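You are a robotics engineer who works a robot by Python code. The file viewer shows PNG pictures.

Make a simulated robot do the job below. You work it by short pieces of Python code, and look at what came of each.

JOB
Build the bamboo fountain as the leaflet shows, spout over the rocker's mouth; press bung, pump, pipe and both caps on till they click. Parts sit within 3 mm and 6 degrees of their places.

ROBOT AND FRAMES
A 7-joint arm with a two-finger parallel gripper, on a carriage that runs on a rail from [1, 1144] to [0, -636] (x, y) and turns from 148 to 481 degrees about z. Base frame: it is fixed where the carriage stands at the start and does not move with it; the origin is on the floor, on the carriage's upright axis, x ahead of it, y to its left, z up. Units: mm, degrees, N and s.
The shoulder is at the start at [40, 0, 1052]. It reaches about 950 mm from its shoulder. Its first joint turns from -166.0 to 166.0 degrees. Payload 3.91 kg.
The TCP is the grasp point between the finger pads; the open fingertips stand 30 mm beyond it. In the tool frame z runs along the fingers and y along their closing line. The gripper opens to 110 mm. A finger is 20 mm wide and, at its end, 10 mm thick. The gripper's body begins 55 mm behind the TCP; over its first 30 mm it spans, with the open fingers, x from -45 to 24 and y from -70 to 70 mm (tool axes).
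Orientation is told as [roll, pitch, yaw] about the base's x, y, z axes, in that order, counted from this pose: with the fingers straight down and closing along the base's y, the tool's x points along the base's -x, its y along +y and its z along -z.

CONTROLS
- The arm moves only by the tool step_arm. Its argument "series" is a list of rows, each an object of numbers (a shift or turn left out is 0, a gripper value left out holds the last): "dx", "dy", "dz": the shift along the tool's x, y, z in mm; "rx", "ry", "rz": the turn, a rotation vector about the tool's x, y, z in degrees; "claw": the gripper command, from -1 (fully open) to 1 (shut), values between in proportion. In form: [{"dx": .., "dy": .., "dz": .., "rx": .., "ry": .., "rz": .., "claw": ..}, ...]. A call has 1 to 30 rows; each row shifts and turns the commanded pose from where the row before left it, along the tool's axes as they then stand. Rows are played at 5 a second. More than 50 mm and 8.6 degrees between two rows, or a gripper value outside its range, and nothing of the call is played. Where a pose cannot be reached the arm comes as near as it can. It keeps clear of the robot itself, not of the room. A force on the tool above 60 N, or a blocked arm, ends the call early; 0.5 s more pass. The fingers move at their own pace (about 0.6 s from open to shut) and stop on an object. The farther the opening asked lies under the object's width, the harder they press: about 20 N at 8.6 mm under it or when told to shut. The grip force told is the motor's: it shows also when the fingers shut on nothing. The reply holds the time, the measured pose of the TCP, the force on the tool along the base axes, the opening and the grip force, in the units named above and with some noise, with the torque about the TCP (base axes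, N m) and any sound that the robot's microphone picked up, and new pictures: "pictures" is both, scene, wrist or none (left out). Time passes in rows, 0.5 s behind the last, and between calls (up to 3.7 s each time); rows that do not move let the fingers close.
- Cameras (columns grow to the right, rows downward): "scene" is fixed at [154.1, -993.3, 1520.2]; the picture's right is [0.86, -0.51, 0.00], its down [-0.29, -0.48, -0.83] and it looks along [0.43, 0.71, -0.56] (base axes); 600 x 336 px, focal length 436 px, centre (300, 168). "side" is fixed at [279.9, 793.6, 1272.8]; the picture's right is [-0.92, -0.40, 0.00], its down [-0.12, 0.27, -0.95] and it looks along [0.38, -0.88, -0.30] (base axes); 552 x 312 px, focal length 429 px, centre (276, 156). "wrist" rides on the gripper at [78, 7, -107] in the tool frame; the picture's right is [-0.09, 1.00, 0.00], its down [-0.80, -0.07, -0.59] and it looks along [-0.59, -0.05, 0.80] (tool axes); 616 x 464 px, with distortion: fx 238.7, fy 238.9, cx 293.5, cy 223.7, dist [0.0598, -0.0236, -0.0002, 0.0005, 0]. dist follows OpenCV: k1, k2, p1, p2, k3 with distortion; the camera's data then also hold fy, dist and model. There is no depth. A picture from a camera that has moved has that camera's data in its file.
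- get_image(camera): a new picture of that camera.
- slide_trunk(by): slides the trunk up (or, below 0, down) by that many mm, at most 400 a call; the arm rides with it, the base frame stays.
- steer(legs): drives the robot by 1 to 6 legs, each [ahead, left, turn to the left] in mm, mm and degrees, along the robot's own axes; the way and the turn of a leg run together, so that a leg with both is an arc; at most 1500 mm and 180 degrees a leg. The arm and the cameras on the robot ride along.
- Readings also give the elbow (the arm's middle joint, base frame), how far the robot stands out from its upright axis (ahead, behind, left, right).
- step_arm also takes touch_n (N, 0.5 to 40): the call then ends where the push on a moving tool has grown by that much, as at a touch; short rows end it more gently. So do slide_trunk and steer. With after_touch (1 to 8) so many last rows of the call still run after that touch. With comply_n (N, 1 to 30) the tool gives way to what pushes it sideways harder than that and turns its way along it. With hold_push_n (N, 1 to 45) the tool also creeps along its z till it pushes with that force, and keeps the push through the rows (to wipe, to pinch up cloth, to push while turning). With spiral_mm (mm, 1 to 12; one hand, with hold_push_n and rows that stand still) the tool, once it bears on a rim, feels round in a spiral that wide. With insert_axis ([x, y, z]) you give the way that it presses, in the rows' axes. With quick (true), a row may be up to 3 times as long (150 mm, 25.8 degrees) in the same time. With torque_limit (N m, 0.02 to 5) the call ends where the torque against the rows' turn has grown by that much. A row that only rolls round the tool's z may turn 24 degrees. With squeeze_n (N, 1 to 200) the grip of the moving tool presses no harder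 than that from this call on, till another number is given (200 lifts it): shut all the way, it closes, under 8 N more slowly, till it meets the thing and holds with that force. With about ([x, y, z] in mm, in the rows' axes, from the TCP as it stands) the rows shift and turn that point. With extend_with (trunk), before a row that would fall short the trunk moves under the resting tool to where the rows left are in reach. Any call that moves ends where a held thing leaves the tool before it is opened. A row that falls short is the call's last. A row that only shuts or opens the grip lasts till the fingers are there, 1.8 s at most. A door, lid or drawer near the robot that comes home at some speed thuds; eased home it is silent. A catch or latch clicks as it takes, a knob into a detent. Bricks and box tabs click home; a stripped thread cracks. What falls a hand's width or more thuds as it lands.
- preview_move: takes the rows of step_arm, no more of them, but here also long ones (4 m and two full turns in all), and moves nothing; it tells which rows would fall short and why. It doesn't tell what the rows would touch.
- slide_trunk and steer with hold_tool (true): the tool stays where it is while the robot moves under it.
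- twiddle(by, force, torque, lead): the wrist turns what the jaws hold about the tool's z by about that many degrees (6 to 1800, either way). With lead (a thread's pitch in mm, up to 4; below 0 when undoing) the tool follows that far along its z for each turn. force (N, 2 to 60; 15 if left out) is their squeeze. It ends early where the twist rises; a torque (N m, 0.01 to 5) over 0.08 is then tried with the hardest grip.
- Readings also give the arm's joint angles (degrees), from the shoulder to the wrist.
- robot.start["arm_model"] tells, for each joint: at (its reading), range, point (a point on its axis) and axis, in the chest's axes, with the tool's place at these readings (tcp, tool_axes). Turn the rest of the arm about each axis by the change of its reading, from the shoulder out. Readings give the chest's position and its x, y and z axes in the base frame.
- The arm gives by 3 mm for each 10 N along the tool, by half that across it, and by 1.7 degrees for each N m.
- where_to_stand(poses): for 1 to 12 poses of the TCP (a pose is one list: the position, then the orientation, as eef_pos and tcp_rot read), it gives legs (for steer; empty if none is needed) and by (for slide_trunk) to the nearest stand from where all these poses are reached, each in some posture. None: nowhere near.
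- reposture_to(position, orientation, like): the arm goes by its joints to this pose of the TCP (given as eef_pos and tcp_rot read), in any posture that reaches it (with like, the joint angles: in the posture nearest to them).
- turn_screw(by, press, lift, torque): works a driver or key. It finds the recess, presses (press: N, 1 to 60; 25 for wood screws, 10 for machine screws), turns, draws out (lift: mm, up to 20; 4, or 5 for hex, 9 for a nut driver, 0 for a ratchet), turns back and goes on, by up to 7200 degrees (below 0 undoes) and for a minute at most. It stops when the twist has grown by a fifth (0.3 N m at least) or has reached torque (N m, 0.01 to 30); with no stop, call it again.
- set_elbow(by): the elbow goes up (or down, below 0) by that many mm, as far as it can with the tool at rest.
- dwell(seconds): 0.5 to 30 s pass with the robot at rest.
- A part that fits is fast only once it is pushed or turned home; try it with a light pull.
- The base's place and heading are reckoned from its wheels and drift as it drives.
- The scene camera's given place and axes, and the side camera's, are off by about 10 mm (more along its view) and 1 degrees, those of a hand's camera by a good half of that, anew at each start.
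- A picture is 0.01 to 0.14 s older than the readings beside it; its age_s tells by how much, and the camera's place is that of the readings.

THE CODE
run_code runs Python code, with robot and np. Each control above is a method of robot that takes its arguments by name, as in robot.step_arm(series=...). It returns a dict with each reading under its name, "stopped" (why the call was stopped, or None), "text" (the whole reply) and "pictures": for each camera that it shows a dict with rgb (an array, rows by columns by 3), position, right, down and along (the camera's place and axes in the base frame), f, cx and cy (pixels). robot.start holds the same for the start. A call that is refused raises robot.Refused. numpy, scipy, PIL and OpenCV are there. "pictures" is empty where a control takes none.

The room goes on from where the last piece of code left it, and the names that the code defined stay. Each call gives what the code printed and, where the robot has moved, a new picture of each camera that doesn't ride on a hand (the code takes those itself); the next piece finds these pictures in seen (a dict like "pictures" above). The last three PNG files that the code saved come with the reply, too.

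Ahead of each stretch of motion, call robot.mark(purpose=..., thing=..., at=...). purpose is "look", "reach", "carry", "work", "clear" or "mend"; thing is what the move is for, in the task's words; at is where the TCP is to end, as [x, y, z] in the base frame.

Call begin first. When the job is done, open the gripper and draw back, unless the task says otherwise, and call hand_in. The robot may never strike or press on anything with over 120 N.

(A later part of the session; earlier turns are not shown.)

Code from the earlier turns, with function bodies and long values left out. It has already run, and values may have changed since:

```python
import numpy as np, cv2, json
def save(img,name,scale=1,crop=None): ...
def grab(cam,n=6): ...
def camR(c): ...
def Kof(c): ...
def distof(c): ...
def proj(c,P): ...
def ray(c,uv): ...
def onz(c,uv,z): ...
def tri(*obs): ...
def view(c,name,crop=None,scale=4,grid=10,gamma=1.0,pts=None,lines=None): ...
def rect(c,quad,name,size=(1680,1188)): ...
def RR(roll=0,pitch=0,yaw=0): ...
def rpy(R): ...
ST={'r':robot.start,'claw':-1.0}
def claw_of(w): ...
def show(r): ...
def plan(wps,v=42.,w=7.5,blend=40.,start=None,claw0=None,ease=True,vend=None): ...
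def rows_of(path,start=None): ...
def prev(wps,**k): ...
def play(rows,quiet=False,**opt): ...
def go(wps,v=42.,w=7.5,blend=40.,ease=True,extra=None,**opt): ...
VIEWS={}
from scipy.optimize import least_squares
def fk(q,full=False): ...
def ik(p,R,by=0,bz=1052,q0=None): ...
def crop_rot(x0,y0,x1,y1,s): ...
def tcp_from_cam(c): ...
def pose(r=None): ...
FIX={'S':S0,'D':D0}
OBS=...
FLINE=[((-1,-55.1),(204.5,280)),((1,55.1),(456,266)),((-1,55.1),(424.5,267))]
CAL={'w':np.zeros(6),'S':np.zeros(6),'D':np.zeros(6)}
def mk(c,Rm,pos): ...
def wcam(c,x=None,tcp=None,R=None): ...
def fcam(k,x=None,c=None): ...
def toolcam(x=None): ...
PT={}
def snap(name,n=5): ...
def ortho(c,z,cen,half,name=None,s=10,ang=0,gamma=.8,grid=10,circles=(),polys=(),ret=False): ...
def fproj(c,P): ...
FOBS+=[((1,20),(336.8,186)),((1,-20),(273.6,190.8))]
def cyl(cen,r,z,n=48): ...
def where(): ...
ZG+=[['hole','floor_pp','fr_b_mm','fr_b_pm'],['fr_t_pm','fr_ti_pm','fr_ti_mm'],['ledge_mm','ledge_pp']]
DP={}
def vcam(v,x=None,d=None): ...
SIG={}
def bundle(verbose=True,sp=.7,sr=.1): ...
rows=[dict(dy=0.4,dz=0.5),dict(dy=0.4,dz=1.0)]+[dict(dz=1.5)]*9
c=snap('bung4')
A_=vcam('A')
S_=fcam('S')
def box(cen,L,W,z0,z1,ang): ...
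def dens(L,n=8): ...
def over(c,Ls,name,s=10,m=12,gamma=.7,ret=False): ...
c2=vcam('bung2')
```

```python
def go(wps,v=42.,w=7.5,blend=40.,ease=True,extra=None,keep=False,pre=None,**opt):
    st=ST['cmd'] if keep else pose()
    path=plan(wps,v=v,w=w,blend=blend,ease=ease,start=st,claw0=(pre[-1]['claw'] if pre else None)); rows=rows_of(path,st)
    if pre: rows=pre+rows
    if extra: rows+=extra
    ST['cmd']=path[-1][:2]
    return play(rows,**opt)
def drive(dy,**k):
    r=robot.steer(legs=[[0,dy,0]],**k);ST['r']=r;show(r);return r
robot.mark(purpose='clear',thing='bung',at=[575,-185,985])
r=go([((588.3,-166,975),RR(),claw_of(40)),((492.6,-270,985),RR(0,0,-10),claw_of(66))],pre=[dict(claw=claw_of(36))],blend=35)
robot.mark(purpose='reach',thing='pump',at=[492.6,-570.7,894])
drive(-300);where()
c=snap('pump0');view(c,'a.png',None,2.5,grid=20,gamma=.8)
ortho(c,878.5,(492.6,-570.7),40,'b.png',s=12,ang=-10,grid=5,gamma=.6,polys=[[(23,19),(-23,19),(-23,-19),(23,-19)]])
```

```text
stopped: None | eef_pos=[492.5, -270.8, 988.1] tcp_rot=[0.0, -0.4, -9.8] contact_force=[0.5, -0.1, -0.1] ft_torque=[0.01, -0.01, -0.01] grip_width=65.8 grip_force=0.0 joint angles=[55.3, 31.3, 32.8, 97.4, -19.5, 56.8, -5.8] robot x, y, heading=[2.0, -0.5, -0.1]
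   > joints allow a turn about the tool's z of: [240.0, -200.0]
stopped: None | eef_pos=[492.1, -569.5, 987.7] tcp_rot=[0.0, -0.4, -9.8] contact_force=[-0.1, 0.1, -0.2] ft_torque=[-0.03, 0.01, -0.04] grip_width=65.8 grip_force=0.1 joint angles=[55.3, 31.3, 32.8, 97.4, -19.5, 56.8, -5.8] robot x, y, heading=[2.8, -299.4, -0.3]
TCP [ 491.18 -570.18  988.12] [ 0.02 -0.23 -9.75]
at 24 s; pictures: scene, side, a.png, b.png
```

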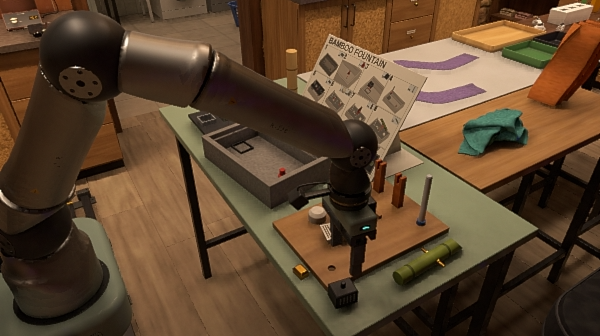

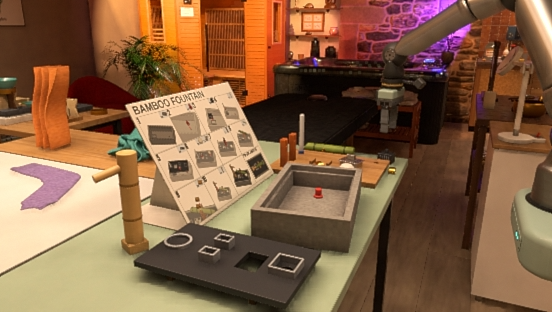

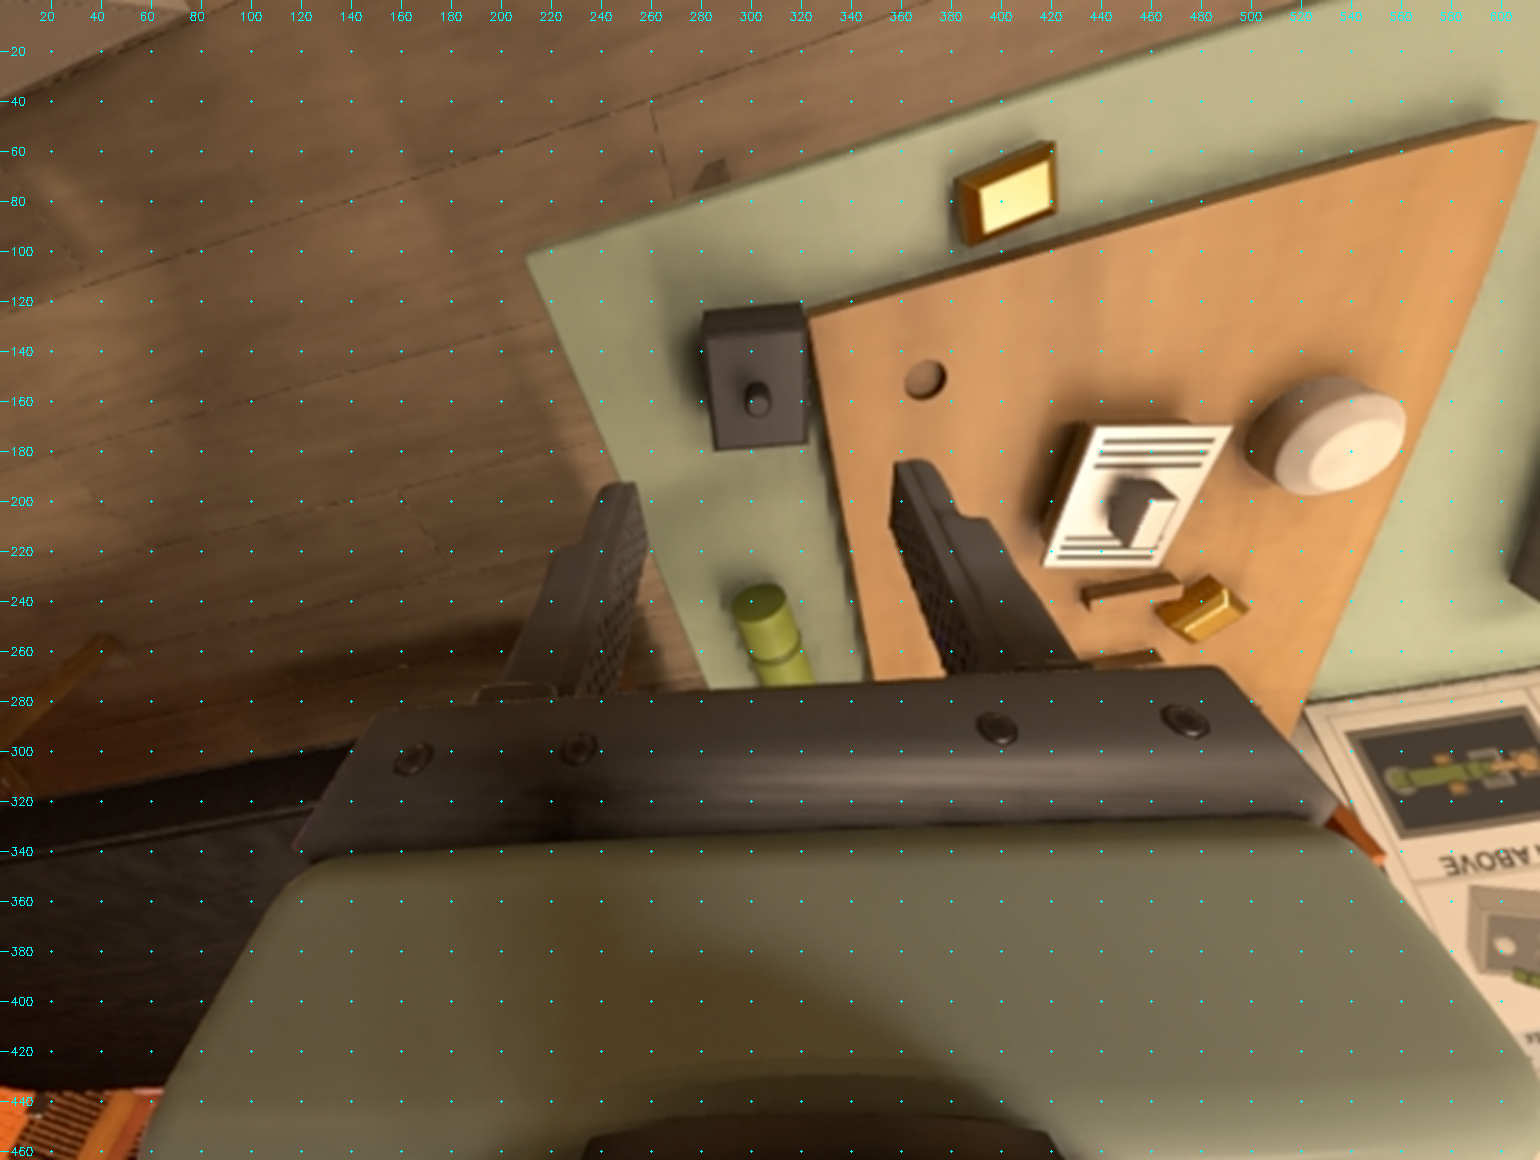

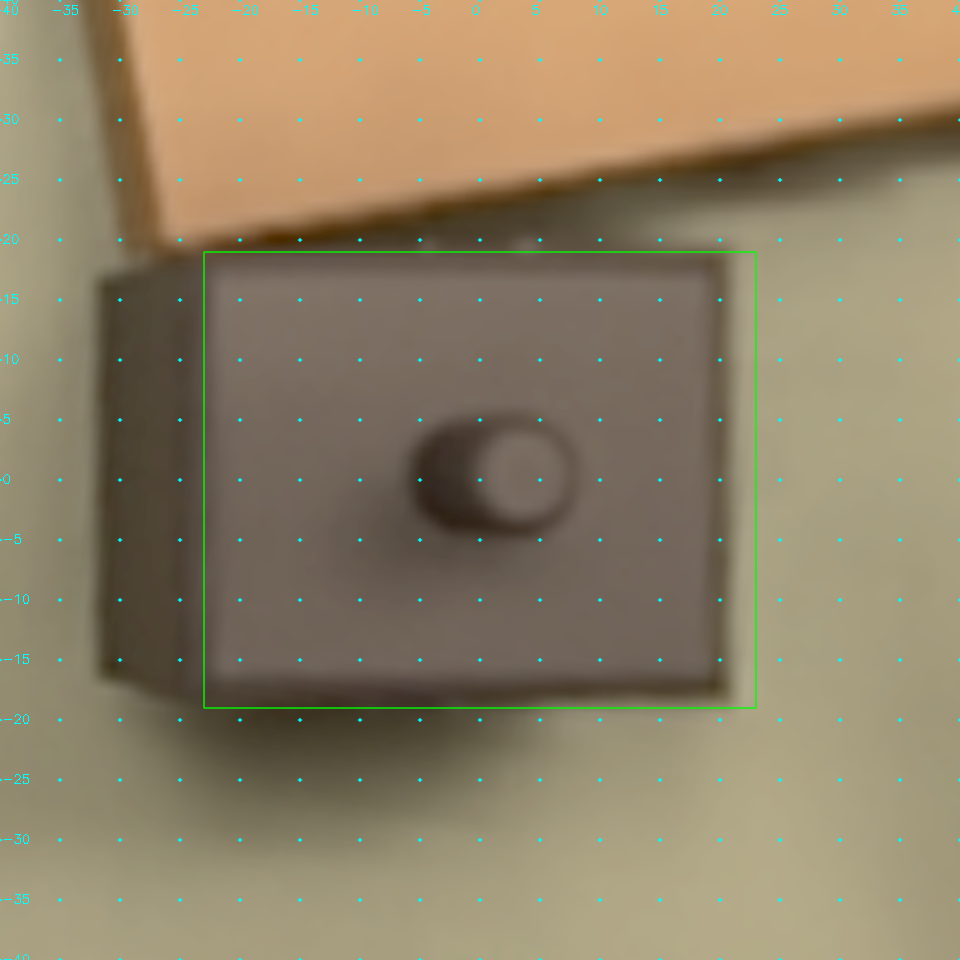

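```python
r=go([((490.9,-570.0,894.5),RR(0,0,-10),claw_of(54))],v=30)
r=play([dict(claw=1.0)]);p,R=where()
c=snap('pump1');view(c,'a.png',(225,125,395,285),6,gamma=.6)
ortho(c,878.5,p[:2],40,'b.png',s=12,ang=rpy(R)[2],grid=5,gamma=.5,polys=[[(23,19),(-23,19),(-23,-19),(23,-19)]])
view(VIEWS['pump0'],'c.png',(310,35,616,290),5,gamma=.8)
```

```text
stopped: None | eef_pos=[491.5, -573.6, 895.9] tcp_rot=[0.1, -0.3, -9.8] contact_force=[-0.2, 0.2, 4.1] ft_torque=[0.09, 0.02, -0.02] grip_width=53.5 grip_force=0.0 joint angles=[51.9, 38.9, 27.8, 101.1, -23.9, 45.8, -2.7] robot x, y, heading=[-1.0, -294.8, 0.1]
   > joints allow a turn about the tool's z of: [240.0, -200.0]
stopped: None | eef_pos=[490.5, -570.3, 896.1] tcp_rot=[0.2, -0.1, -10.1] contact_force=[0.2, 1.6, 3.8] ft_torque=[0.16, -0.01, -0.06] grip_width=37.6 grip_force=20.1 joint angles=[51.8, 38.9, 27.8, 101.0, -23.7, 46.0, -2.4] robot x, y, heading=[-1.0, -294.7, 0.1]
   > mean force: [0.35, 1.17, 3.38]
   > joints allow a turn about the tool's z of: [240.0, -200.0]
TCP [ 491.69 -570.41  895.2 ] [  0.15  -0.16 -10.05]
at 27 s; pictures: scene, side, a.png, b.png, c.png
```

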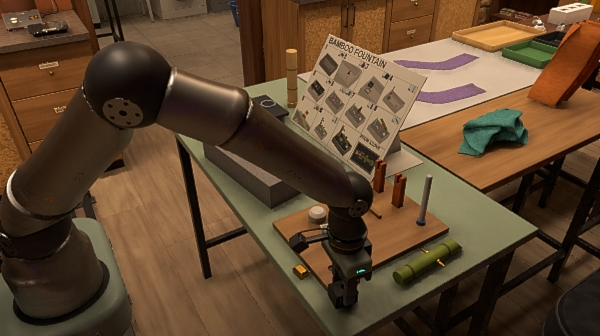

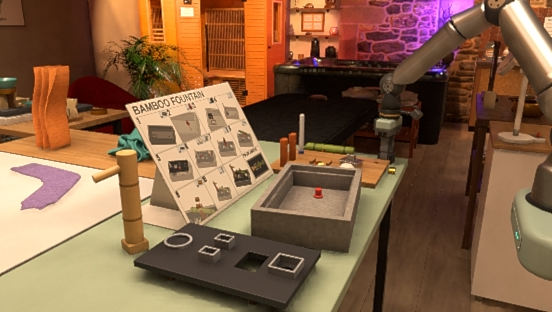

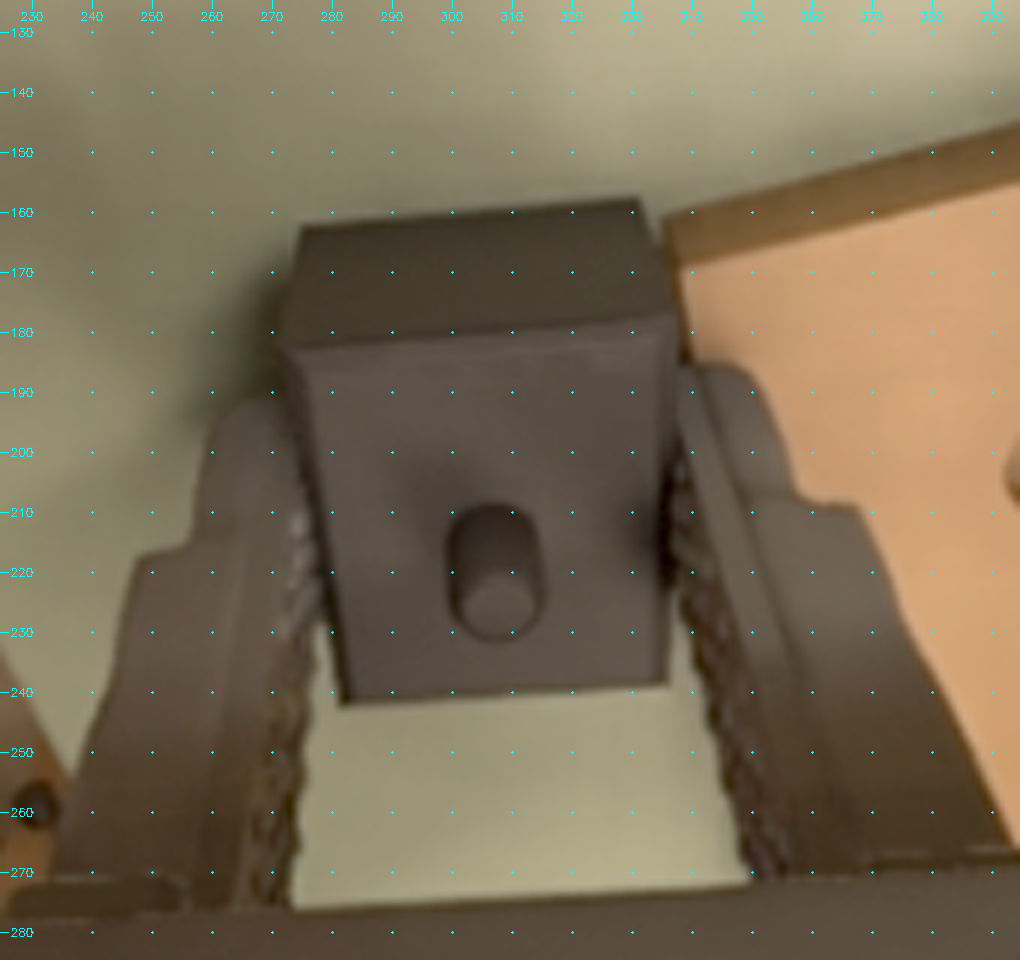

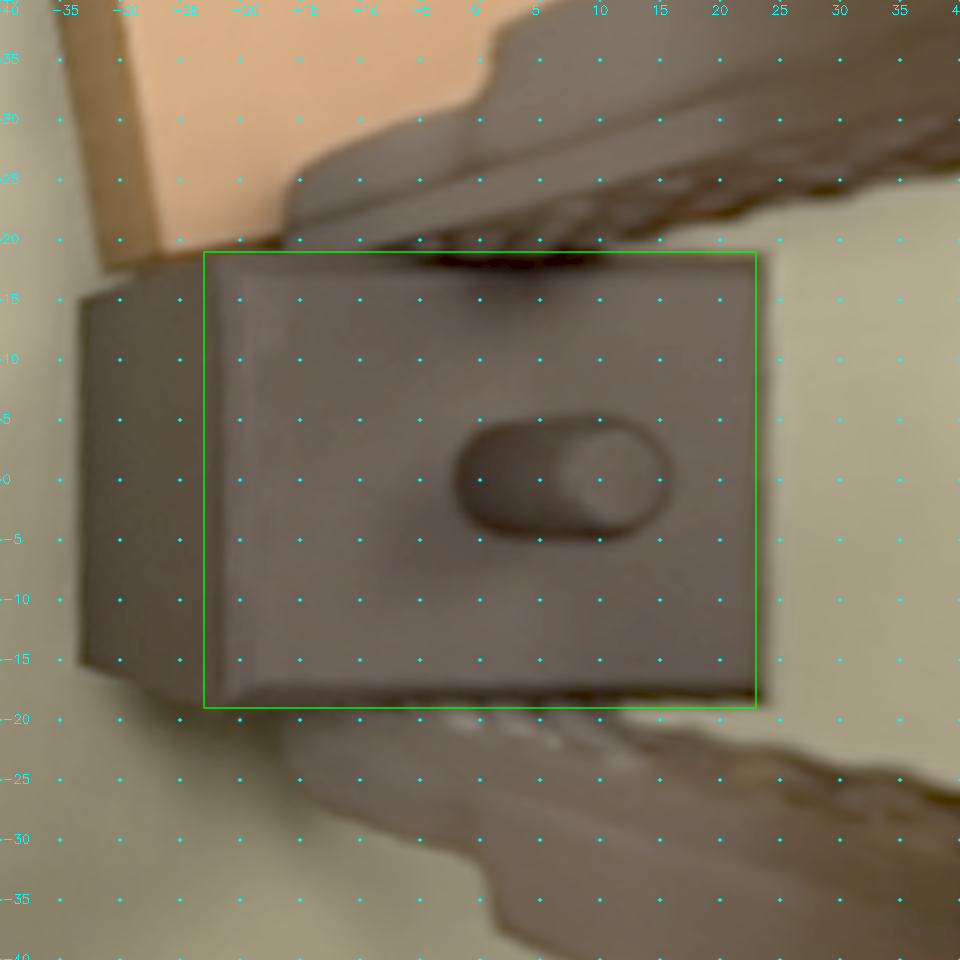

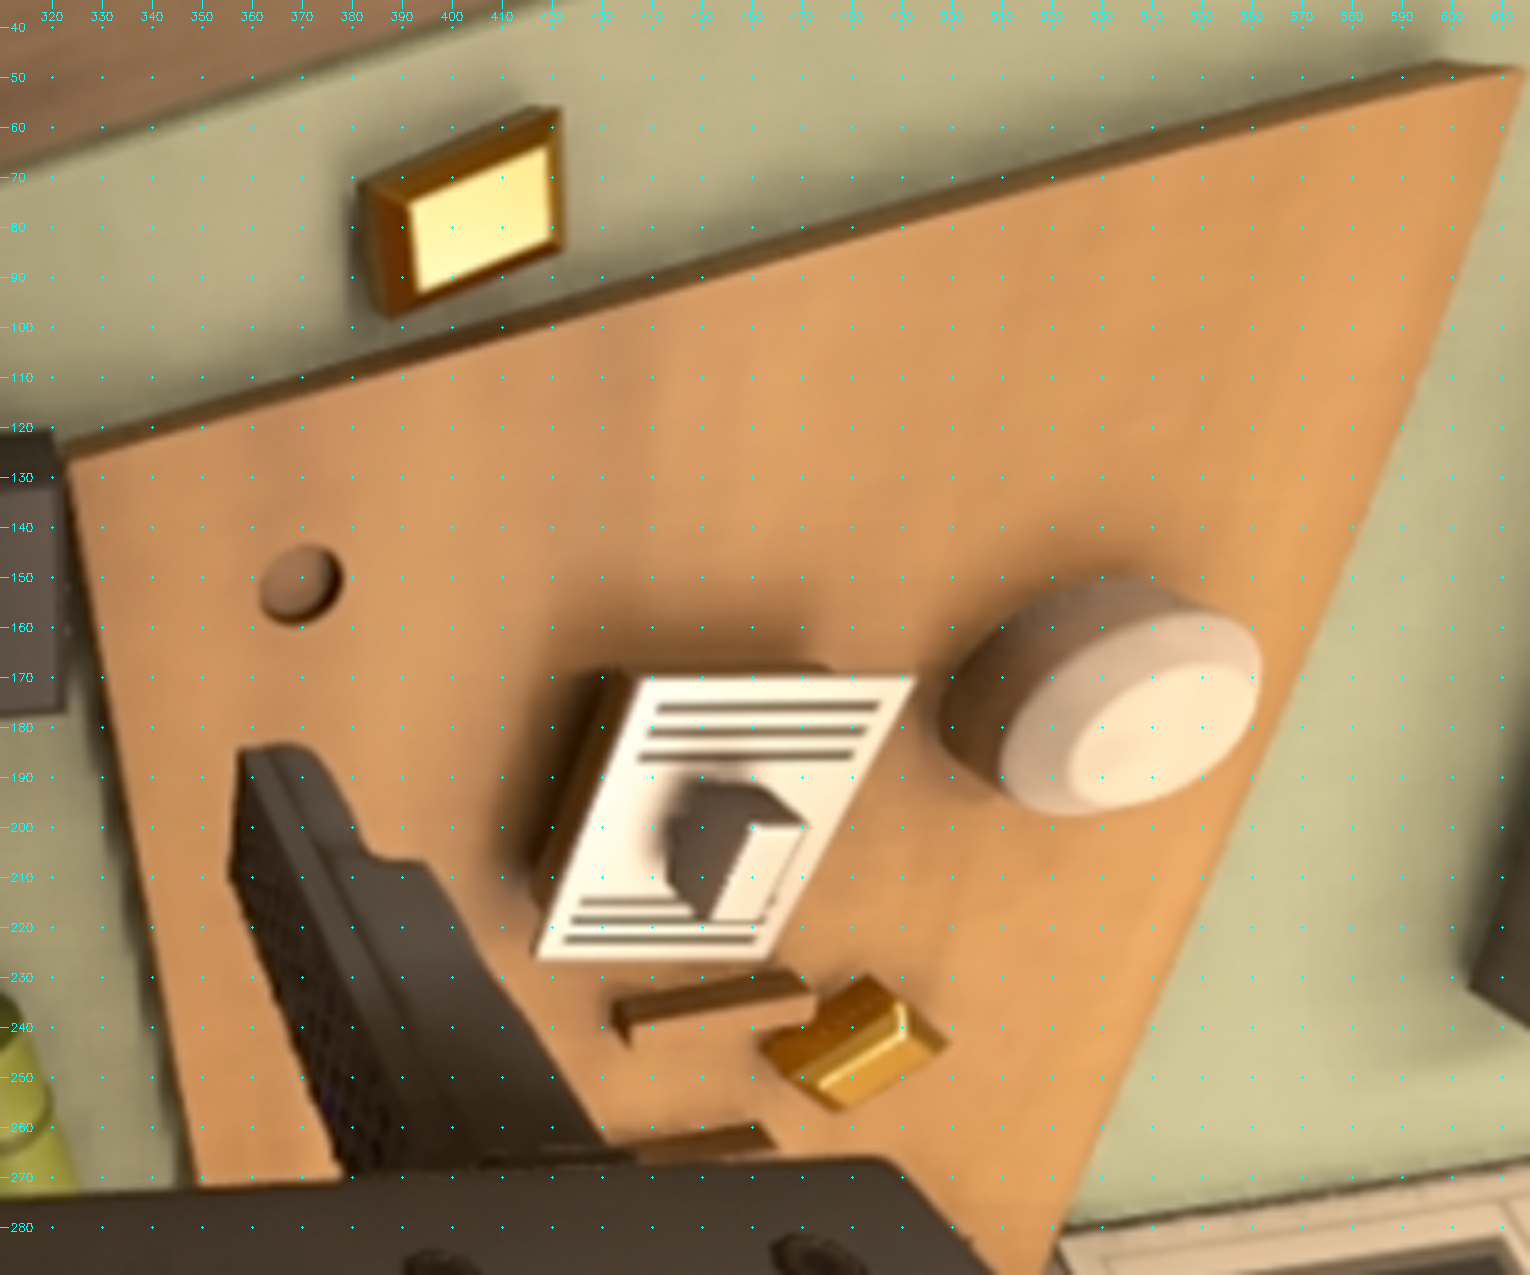

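```python
OBS['brd_mm'].update({'pump0':(323,127),'pump1':(337.7,169)})
OBS['brd_mp']['pump0']=(614.7,48.5);OBS['brd_hole']['pump0']=(369.7,151.5)
OBS['gr_mm']['pump0']=(438,170.2);OBS['gr_mp']['pump0']=(492.7,170.2);OBS['gr_pm']['pump0']=(416.5,226.3);OBS['gr_pp']['pump0']=(463,226.3)
OBS['stone']['pump0']=(542,181.5);OBS['leafBR']['pump0']=(521.3,282.3)
OBS['bas_b_pm']={'pump0':(603,232),'S':(329.7,177.8),'A':(388,216.5)};ZG[1].append('bas_b_pm')
OBS['brd_bot_mm']={'pump1':(335.3,160.8),'bung0':(36.5,202.7),'pump0':(322.5,123)};ZG[1].append('brd_bot_mm')
OBS['brd_bot_mp']={'pump0':(598,46.7),'bung0':(293.8,184.5)};ZG[1].append('brd_bot_mp')
del OBS['leaf_st7']['D']
view(VIEWS['pump0'],'a.png',(270,110,335,190),11,gamma=.6)
view(VIEWS['pump0'],'b.png',(225,175,385,225),9,gamma=.6)
view(VIEWS['bung2'],'c.png',(265,175,345,225),16,gamma=.6)
```

```text
at 27 s; pictures: a.png, b.png, c.png
```

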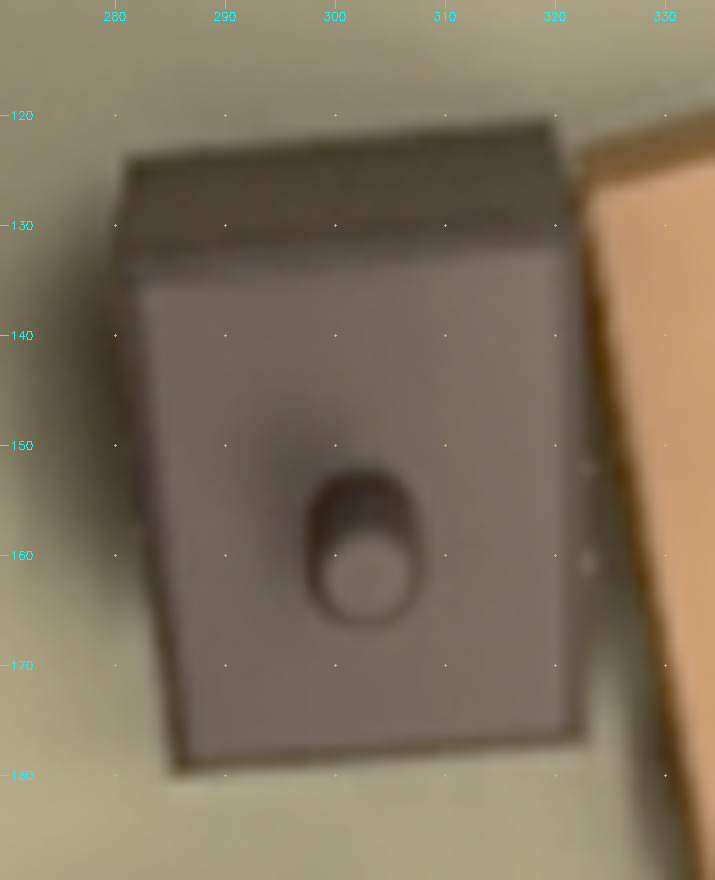

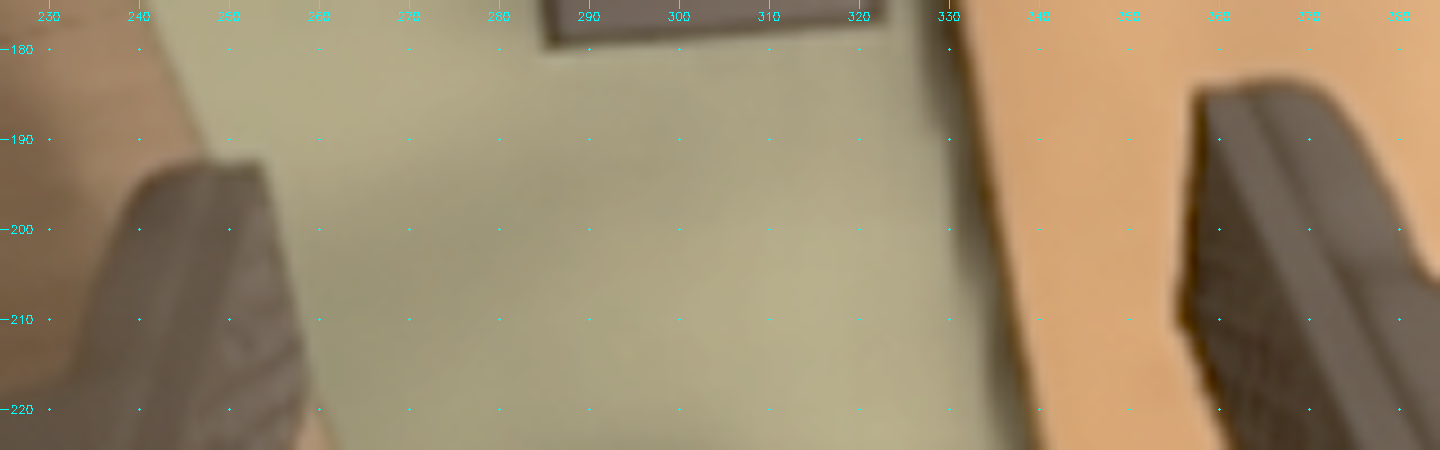

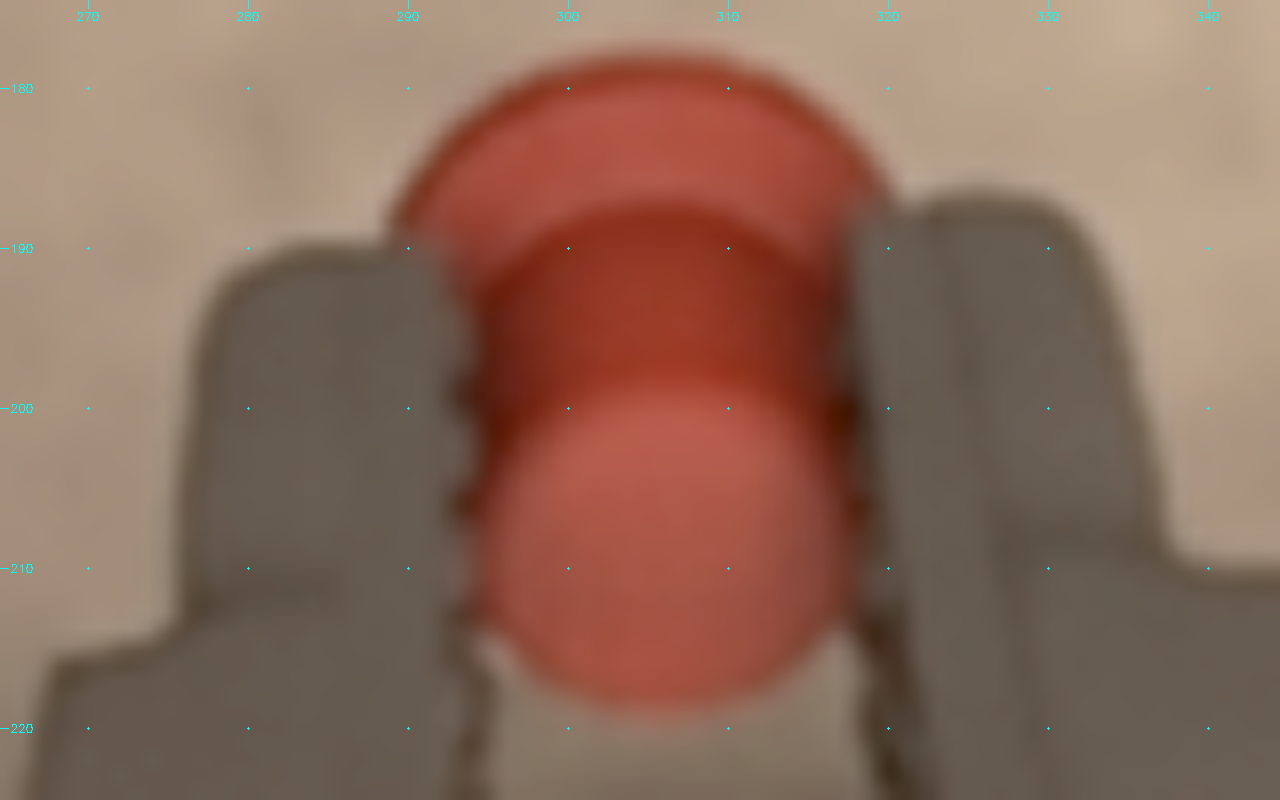

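```python
FOBS+=[((1,32.9),(357.2,184.3)),((1,-32.9),(253.8,192.5)),((-1,32.9),(355.3,210.3)),((1,7.4),(317.7,188)),((1,-7.4),(292,190.3))]
OBS['pump']['pump0']=(303,162.2);OBS['pump']['pump1']=(307.5,225.7);OBS['bung']['bung1']=(305.7,209)
OBS['pump_b1']={'pump0':(280.7,123.7),'pump1':(275,162.3),'S':(336.7,308.3)};ZG[1].append('pump_b1')
OBS['pump_b2']={'pump0':(319.7,120.3),'pump1':(331.2,157.4),'bung0':(35.3,199.8),'A':(156,85.3)};ZG[1].append('pump_b2')
OBS['pump_t3']={'pump0':(285,180.3),'pump1':(281,242.7)}
OBS['pump_t4']={'pump0':(322.8,177.2),'pump1':(336.3,238.8)};ZG.append(['pump_t3','pump_t4'])
CONT=[('brd_mm','pump1',30.0)]
XF=np.array([9.4,29.4,0.])
def bundle(verbose=True,sp=.8,sr=.1,cont=True):
    global XF
    names=list(OBS)
    cam0={**{k:fcam(k) for k in FIX},**{k:vcam(k) for k in VIEWS}}
    P0=np.array([PT[n] if n in PT else tri(*[(cam0[v],uv) for v,uv in OBS[n].items()])[0] for n in names])
    used=sorted({v for n in names for v in OBS[n]}); wv=[v for v in used if v not in FIX]; o=21+6*len(wv)
    idx={v:[i for i,n in enumerate(names) if v in OBS[n]] for v in used}
    UV={v:np.array([OBS[names[i]][v] for i in idx[v]]) for v in used}
    ZI=[[names.index(n) for n in g] for g in ZG]
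    def f(x,det=False):
        P=x[o:].reshape(-1,3);D=x[21:o].reshape(-1,6);res=[];dd={}
        for v in used:
            c=fcam(v,x[6:12] if v=='S' else x[12:18]) if v in FIX else vcam(v,x[:6],D[wv.index(v)])
            e=fproj(c,P[idx[v]])-UV[v];res.append(e.ravel()/.35)
            if det: dd[v]={names[i]:e[j] for j,i in enumerate(idx[v])}
        tc=toolcam(x[:6]);hw,zt,de=x[18:21]
        e=fproj(tc,[(s*hw,y+np.sign(y)*de,zt) for (s,y),_ in FOBS])-np.array([uv for _,uv in FOBS]);res.append(e.ravel()/.35);dd['F']=e
        for (s,y),uv in FLINE:
            y=y+np.sign(y)*de;a,b=fproj(tc,[(s*hw,y,zt),(s*hw,y,-35)]);t=(b-a)/np.linalg.norm(b-a);q=np.array(uv)-a;res.append([(t[0]*q[1]-t[1]*q[0])/1.0])
        for g in ZI:
            z=P[g,2];res.append((z-z.mean())/.15)
        res+= [x[:3]/6,x[3:6]/.6,x[6:9]/12,x[9:12]/1,x[12:15]/12,x[15:18]/1,[(hw-10)/.7,(zt-29.5)/1.,de/1.]]
        for i,v in enumerate(wv): res.append(D[i]/SIG.get(v,np.array([sp]*3+[sr]*3)))
        for n,v,d in CONT:
            e=VIEWS[v]['tcp'][2]+D[wv.index(v)][2]-d-P[names.index(n),2]
            if det: print('contact',n,e)
            if cont: res.append([e/.4])
        return dd if det else np.concatenate([np.ravel(r) for r in res])
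    s=least_squares(f,np.r_[CAL['w'],CAL['S'],CAL['D'],XF,np.ravel([DP.get(v,np.zeros(6)) for v in wv]),P0.ravel()],loss='soft_l1',f_scale=2,max_nfev=25,x_scale='jac')
    x=s.x;CAL['w'],CAL['S'],CAL['D']=x[:6],x[6:12],x[12:18];XF=x[18:21]
    sd=np.sqrt(np.diag(np.linalg.inv(s.jac.T@s.jac)))
    PT.update({n:x[o:].reshape(-1,3)[i] for i,n in enumerate(names)});DP.update({v:x[21:o].reshape(-1,6)[i] for i,v in enumerate(wv)})
    print(CAL,XF,'sd',sd[:6],'cost',s.cost,len(s.fun)-len(x));dd=f(x,True);print('F',dd['F'].ravel())
    for v in wv: print(v,DP[v])
    for n in names:
        if verbose is True or (verbose and n in verbose) or max(np.abs(dd[v][n]).max() for v in OBS[n])>.8: print(n,PT[n],{v:dd[v][n].round(1).tolist() for v in OBS[n]})
SIG['pump0']=SIG['pump1']=np.array([2,3,.8,.1,.1,.2])
K=['hole','bung','bas_b_mm','bas_t_mm','brd_mm','pump','pump_b1','pump_b2','pump_t3','pump_t4','fr_ti_pm']
bundle(K,cont=False);bundle(K)
```

```text
{'w': array([ 6.09, -7.05, -3.54, -0.49,  0.17,  0.28]), 'S': array([-13.62, -16.73,  12.33,   0.32,   0.11,  -1.01]), 'D': array([ 1.34,  2.47,  3.41, -0.26,  0.26,  0.73])} [ 9.57 29.66  0.9 ] sd [0.38 0.25 0.95 0.1  0.08 0.07] cost 101.0426347683871 242
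contact brd_mm 1.0013621610653445
F [-0.05 -0.11  0.14  0.43  0.25  0.02 -0.07  0.18  0.17  0.21 -0.34  0.29 -0.03  0.3   0.16  0.02 -0.13 -0.75 -0.18 -0.27  0.23 -0.63]
A [ 0.19 -0.16  0.01 -0.01  0.02 -0.01]
B [-0.16  0.09  0.38 -0.03  0.    0.06]
W0 [ 0.19  0.58 -0.2   0.02  0.01  0.01]
bung0 [ 0.13 -0.72 -0.23 -0.01 -0.02 -0.01]
bung1 [-0.19  0.32  0.65  0.03 -0.01  0.02]
bung2 [-0.18  0.97 -0.5  -0.04  0.06 -0.01]
bung3 [-0.17 -0.92 -0.41 -0.03 -0.02 -0.07]
pump0 [ 1.48 -0.94  0.42  0.02 -0.04 -0.01]
pump1 [ 0.05 -0.73 -0.15 -0.03  0.01  0.07]
bas_t_mm [ 501.34 -260.28  921.04] {'S': [0.0, 0.1], 'D': [0.6, 0.2], 'A': [0.2, 0.5], 'bung2': [-0.2, 0.0], 'bung3': [0.1, -0.1]}
bas_b_mm [ 501.39 -259.93  851.31] {'S': [0.3, 0.5], 'A': [-0.2, -0.1], 'W0': [-0.5, -0.2], 'bung1': [0.4, 0.1]}
bas_t_pm [ 697.58 -228.89  921.06] {'S': [0.2, -0.4], 'D': [-1.1, 0.5], 'A': [0.2, -0.5], 'B': [-0.2, 0.1]}
bung [ 460.56 -307.05  877.83] {'S': [0.4, 0.1], 'D': [0.1, -0.2], 'A': [0.0, -0.0], 'W0': [0.1, 0.4], 'bung0': [0.4, -0.1], 'bung1': [-0.3, -0.0]}
pump [ 491.05 -570.77  894.29] {'S': [0.2, 0.3], 'D': [0.2, -0.0], 'A': [-0.3, 0.4], 'pump0': [-0.1, -0.2], 'pump1': [0.3, -0.0]}
hole [ 586.52 -165.88  862.85] {'D': [0.3, -0.1], 'A': [0.2, 0.1], 'bung2': [-0.1, 0.1]}
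brd_mp [ 474.97 -316.4   864.1 ] {'S': [-0.1, -0.8], 'D': [-0.5, -1.1], 'A': [0.2, 0.0], 'W0': [0.5, 0.3], 'bung0': [0.1, -0.2], 'pump0': [-0.7, -0.3]}
brd_mm [ 475.11 -546.61  864.05] {'D': [-0.4, -0.2], 'A': [0.1, 0.1], 'W0': [0.2, -0.2], 'bung0': [-0.2, -0.2], 'pump0': [0.3, -0.0], 'pump1': [-0.1, 0.1]}
fr_ti_pm [579.58   1.46 871.31] {'bung2': [-0.0, 0.2], 'bung3': [0.0, -0.2]}
brd_bot_mm [ 474.57 -546.46  851.47] {'pump1': [-0.4, -0.2], 'bung0': [2.1, 0.0], 'pump0': [-0.4, -0.2]}
pump_b1 [ 465.37 -585.56  851.3 ] {'pump0': [0.2, 0.3], 'pump1': [-0.1, 0.0], 'S': [-0.9, 0.4]}
pump_b2 [ 471.93 -548.33  851.18] {'pump0': [-0.0, 0.2], 'pump1': [0.2, 0.0], 'bung0': [-0.5, 0.4], 'A': [0.2, -0.5]}
pump_t3 [ 510.13 -593.33  881.24] {'pump0': [-0.1, 0.0], 'pump1': [0.0, -0.0]}
pump_t4 [ 516.38 -556.26  881.24] {'pump0': [-0.0, -0.0], 'pump1': [0.0, 0.0]}
{'w': array([ 6.15, -7.05, -4.06, -0.49,  0.17,  0.28]), 'S': array([-13.43, -16.3 ,  12.56,   0.32,   0.12,  -1.01]), 'D': array([ 1.29,  1.85,  3.73, -0.26,  0.26,  0.74])} [ 9.57 29.25  0.93] sd [0.37 0.25 0.65 0.1  0.08 0.07] cost 101.32061030549494 243
contact brd_mm 0.08922553797663113
F [-0.03 -0.12  0.16  0.41  0.22  0.03 -0.09  0.18  0.19  0.2  -0.36  0.29 -0.03  0.3   0.16  0.01 -0.12 -0.76 -0.15 -0.28  0.2  -0.63]
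A [ 0.15 -0.12 -0.03 -0.01  0.02 -0.01]
B [-0.04  0.05  0.48 -0.03 -0.01  0.06]
W0 [ 0.26  0.62 -0.21  0.02  0.01  0.01]
bung0 [ 0.12 -0.73 -0.18 -0.01 -0.02 -0.01]
bung1 [-0.17  0.32  0.68  0.03 -0.01  0.02]
bung2 [-0.26  0.93 -0.49 -0.04  0.06 -0.01]
bung3 [-0.26 -0.95 -0.37 -0.03 -0.02 -0.07]
pump0 [ 1.49 -0.79  0.42  0.03 -0.04 -0.01]
pump1 [ 0.18 -0.58 -0.33 -0.03  0.01  0.06]
bas_t_mm [ 501.2  -260.28  921.65] {'S': [0.0, 0.2], 'D': [0.6, 0.2], 'A': [0.2, 0.5], 'bung2': [-0.2, 0.0], 'bung3': [0.1, -0.1]}
bas_b_mm [ 501.22 -259.97  852.01] {'S': [0.3, 0.5], 'A': [-0.2, -0.1], 'W0': [-0.5, -0.2], 'bung1': [0.4, 0.1]}
bas_t_pm [ 697.29 -228.9   921.67] {'S': [0.2, -0.4], 'D': [-1.1, 0.5], 'A': [0.2, -0.6], 'B': [-0.2, 0.1]}
bung [ 460.43 -307.06  878.51] {'S': [0.4, 0.2], 'D': [0.1, -0.2], 'A': [0.0, 0.0], 'W0': [0.1, 0.4], 'bung0': [0.4, -0.1], 'bung1': [-0.3, -0.0]}
pump [ 490.92 -570.59  894.92] {'S': [0.2, 0.4], 'D': [0.2, -0.0], 'A': [-0.2, 0.4], 'pump0': [-0.1, -0.3], 'pump1': [0.3, 0.0]}
hole [ 586.32 -165.93  863.5 ] {'D': [0.3, -0.1], 'A': [0.2, 0.1], 'bung2': [-0.1, 0.1]}
brd_mp [ 474.83 -316.41  864.82] {'S': [-0.1, -0.8], 'D': [-0.5, -1.1], 'A': [0.2, 0.0], 'W0': [0.5, 0.3], 'bung0': [0.1, -0.2], 'pump0': [-0.7, -0.3]}
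brd_mm [ 474.99 -546.47  864.78] {'D': [-0.4, -0.2], 'A': [0.0, 0.1], 'W0': [0.3, -0.2], 'bung0': [-0.2, -0.2], 'pump0': [0.3, -0.0], 'pump1': [-0.1, 0.1]}
fr_ti_pm [579.36   1.31 871.96] {'bung2': [-0.0, 0.2], 'bung3': [0.0, -0.2]}
brd_bot_mm [ 474.46 -546.33  852.18] {'pump1': [-0.3, -0.2], 'bung0': [2.1, 0.0], 'pump0': [-0.4, -0.1]}
pump_b1 [ 465.29 -585.35  852.  ] {'pump0': [0.3, 0.3], 'pump1': [-0.1, 0.0], 'S': [-0.9, 0.4]}
pump_b2 [ 471.83 -548.2   851.88] {'pump0': [-0.0, 0.2], 'pump1': [0.3, 0.0], 'bung0': [-0.5, 0.4], 'A': [0.2, -0.4]}
pump_t3 [ 510.15 -593.16  881.63] {'pump0': [-0.0, 0.0], 'pump1': [0.0, -0.0]}
pump_t4 [ 516.39 -556.1   881.63] {'pump0': [-0.0, -0.0], 'pump1': [0.0, 0.0]}
at 27 s; pictures: none, as the robot has not moved
```

```python
BA=9.1
def bas(u,v,z=0,cen=None):
    cen=BC if cen is None else cen;a=np.radians(BA);return np.array([cen[0]+np.cos(a)*u-np.sin(a)*v,cen[1]+np.sin(a)*u+np.cos(a)*v,z])
Q=np.array([PT[k] for k in ('bas_t_mm','bas_t_pm','bas_t_pp','bas_t_mp')]);BC=Q.mean(0)[:2]
print(BC,[np.degrees(np.arctan2(*(Q[(i+1)%4]-Q[i])[1::-1])) for i in range(4)],[np.linalg.norm(Q[(i+1)%4]-Q[i]) for i in range(4)])
def loc(P,cen=None):
    cen=BC if cen is None else cen;a=np.radians(BA);d=np.array(P[:2])-cen[:2];return np.array([np.cos(a)*d[0]+np.sin(a)*d[1],-np.sin(a)*d[0]+np.cos(a)*d[1],P[2]])
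for k in ['hole','rim_in_mm','ledge_mm','ledge_pp','floor_pp','fr_b_mm','fr_b_pm','fr_t_pm','fr_ti_pm','fr_ti_mm']: print(k,loc(PT[k]))
t=bas(0,111,0)
wps=[((492,-568,990),RR(0,0,-5)),((t[0],t[1],1005),RR(0,0,99.1)),((t[0],t[1],950),RR(0,0,99.1))]
prev(wps,blend=60)
```

```text
[573.69 -86.21] [np.float64(9.090394721196624), np.float64(99.24093761526709), np.float64(-170.3469653180174), np.float64(-80.90601223477593)] [np.float64(198.5868528842378), np.float64(321.82197635815373), np.float64(197.77087118305474), np.float64(319.8788026292219)]
hole [ -0.13 -80.71 863.5 ]
rim_in_mm [ -84.52 -145.6   921.66]
ledge_mm [ -78.48 -139.36  905.89]
ledge_pp [ 77.34 137.07 905.88]
floor_pp [ 79.96 139.48 863.54]
fr_b_mm [-21.91  83.69 863.54]
fr_b_pm [ 22.76  83.63 863.55]
fr_t_pm [ 21.87  82.59 871.96]
fr_ti_pm [ 19.45  85.52 871.96]
fr_ti_mm [-19.81  85.16 871.95]
20 rows
every row is in reach
at 27 s; pictures: scene, side
```

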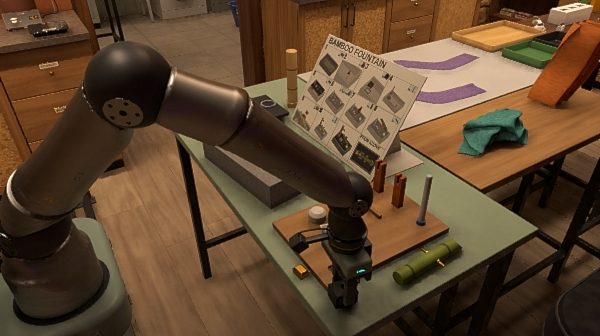

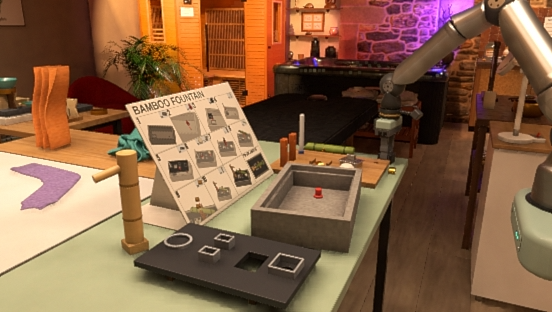

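```python
t=bas(0,109.5,0)
robot.mark(purpose='carry',thing='pump',at=[t[0],t[1],907])
r=go([((492,-568,990),RR(0,0,-5)),((t[0],t[1],1005),RR(0,0,99.1)),((t[0],t[1],952),RR(0,0,99.1))],blend=60);p,R=where()
c=snap('pump2');view(c,'a.png',None,2.5,grid=20,gamma=.8)
ortho(c,872,bas(0,109),40,'b.png',s=12,ang=BA,grid=5,gamma=.6,polys=[[(19.7,23.7),(-19.7,23.7),(-19.7,-23.7),(19.7,-23.7)],[(22.4,26.4),(-22.4,26.4),(-22.4,-26.4),(22.4,-26.4)]])
ortho(c,p[2]-14.9,p[:2],40,'c.png',s=12,ang=rpy(R)[2],grid=5,gamma=.5,polys=[[(22,19),(-24,19),(-24,-19),(22,-19)]])
```

```text
stopped: None | eef_pos=[557.2, 21.9, 951.1] tcp_rot=[0.2, -0.2, 99.0] contact_force=[0.6, -0.6, -0.7] ft_torque=[0.01, 0.0, 0.0] grip_width=37.6 grip_force=20.3 joint angles=[-1.3, 53.3, 53.3, 79.6, -43.4, 68.7, -39.9] robot x, y, heading=[-1.0, -294.7, 0.1]
   > joints allow a turn about the tool's z of: [270.0, -140.0]
TCP [556.88  21.   948.52] [ 0.1  -0.03 99.08]
at 31 s; pictures: scene, side, a.png, b.png, c.png
```

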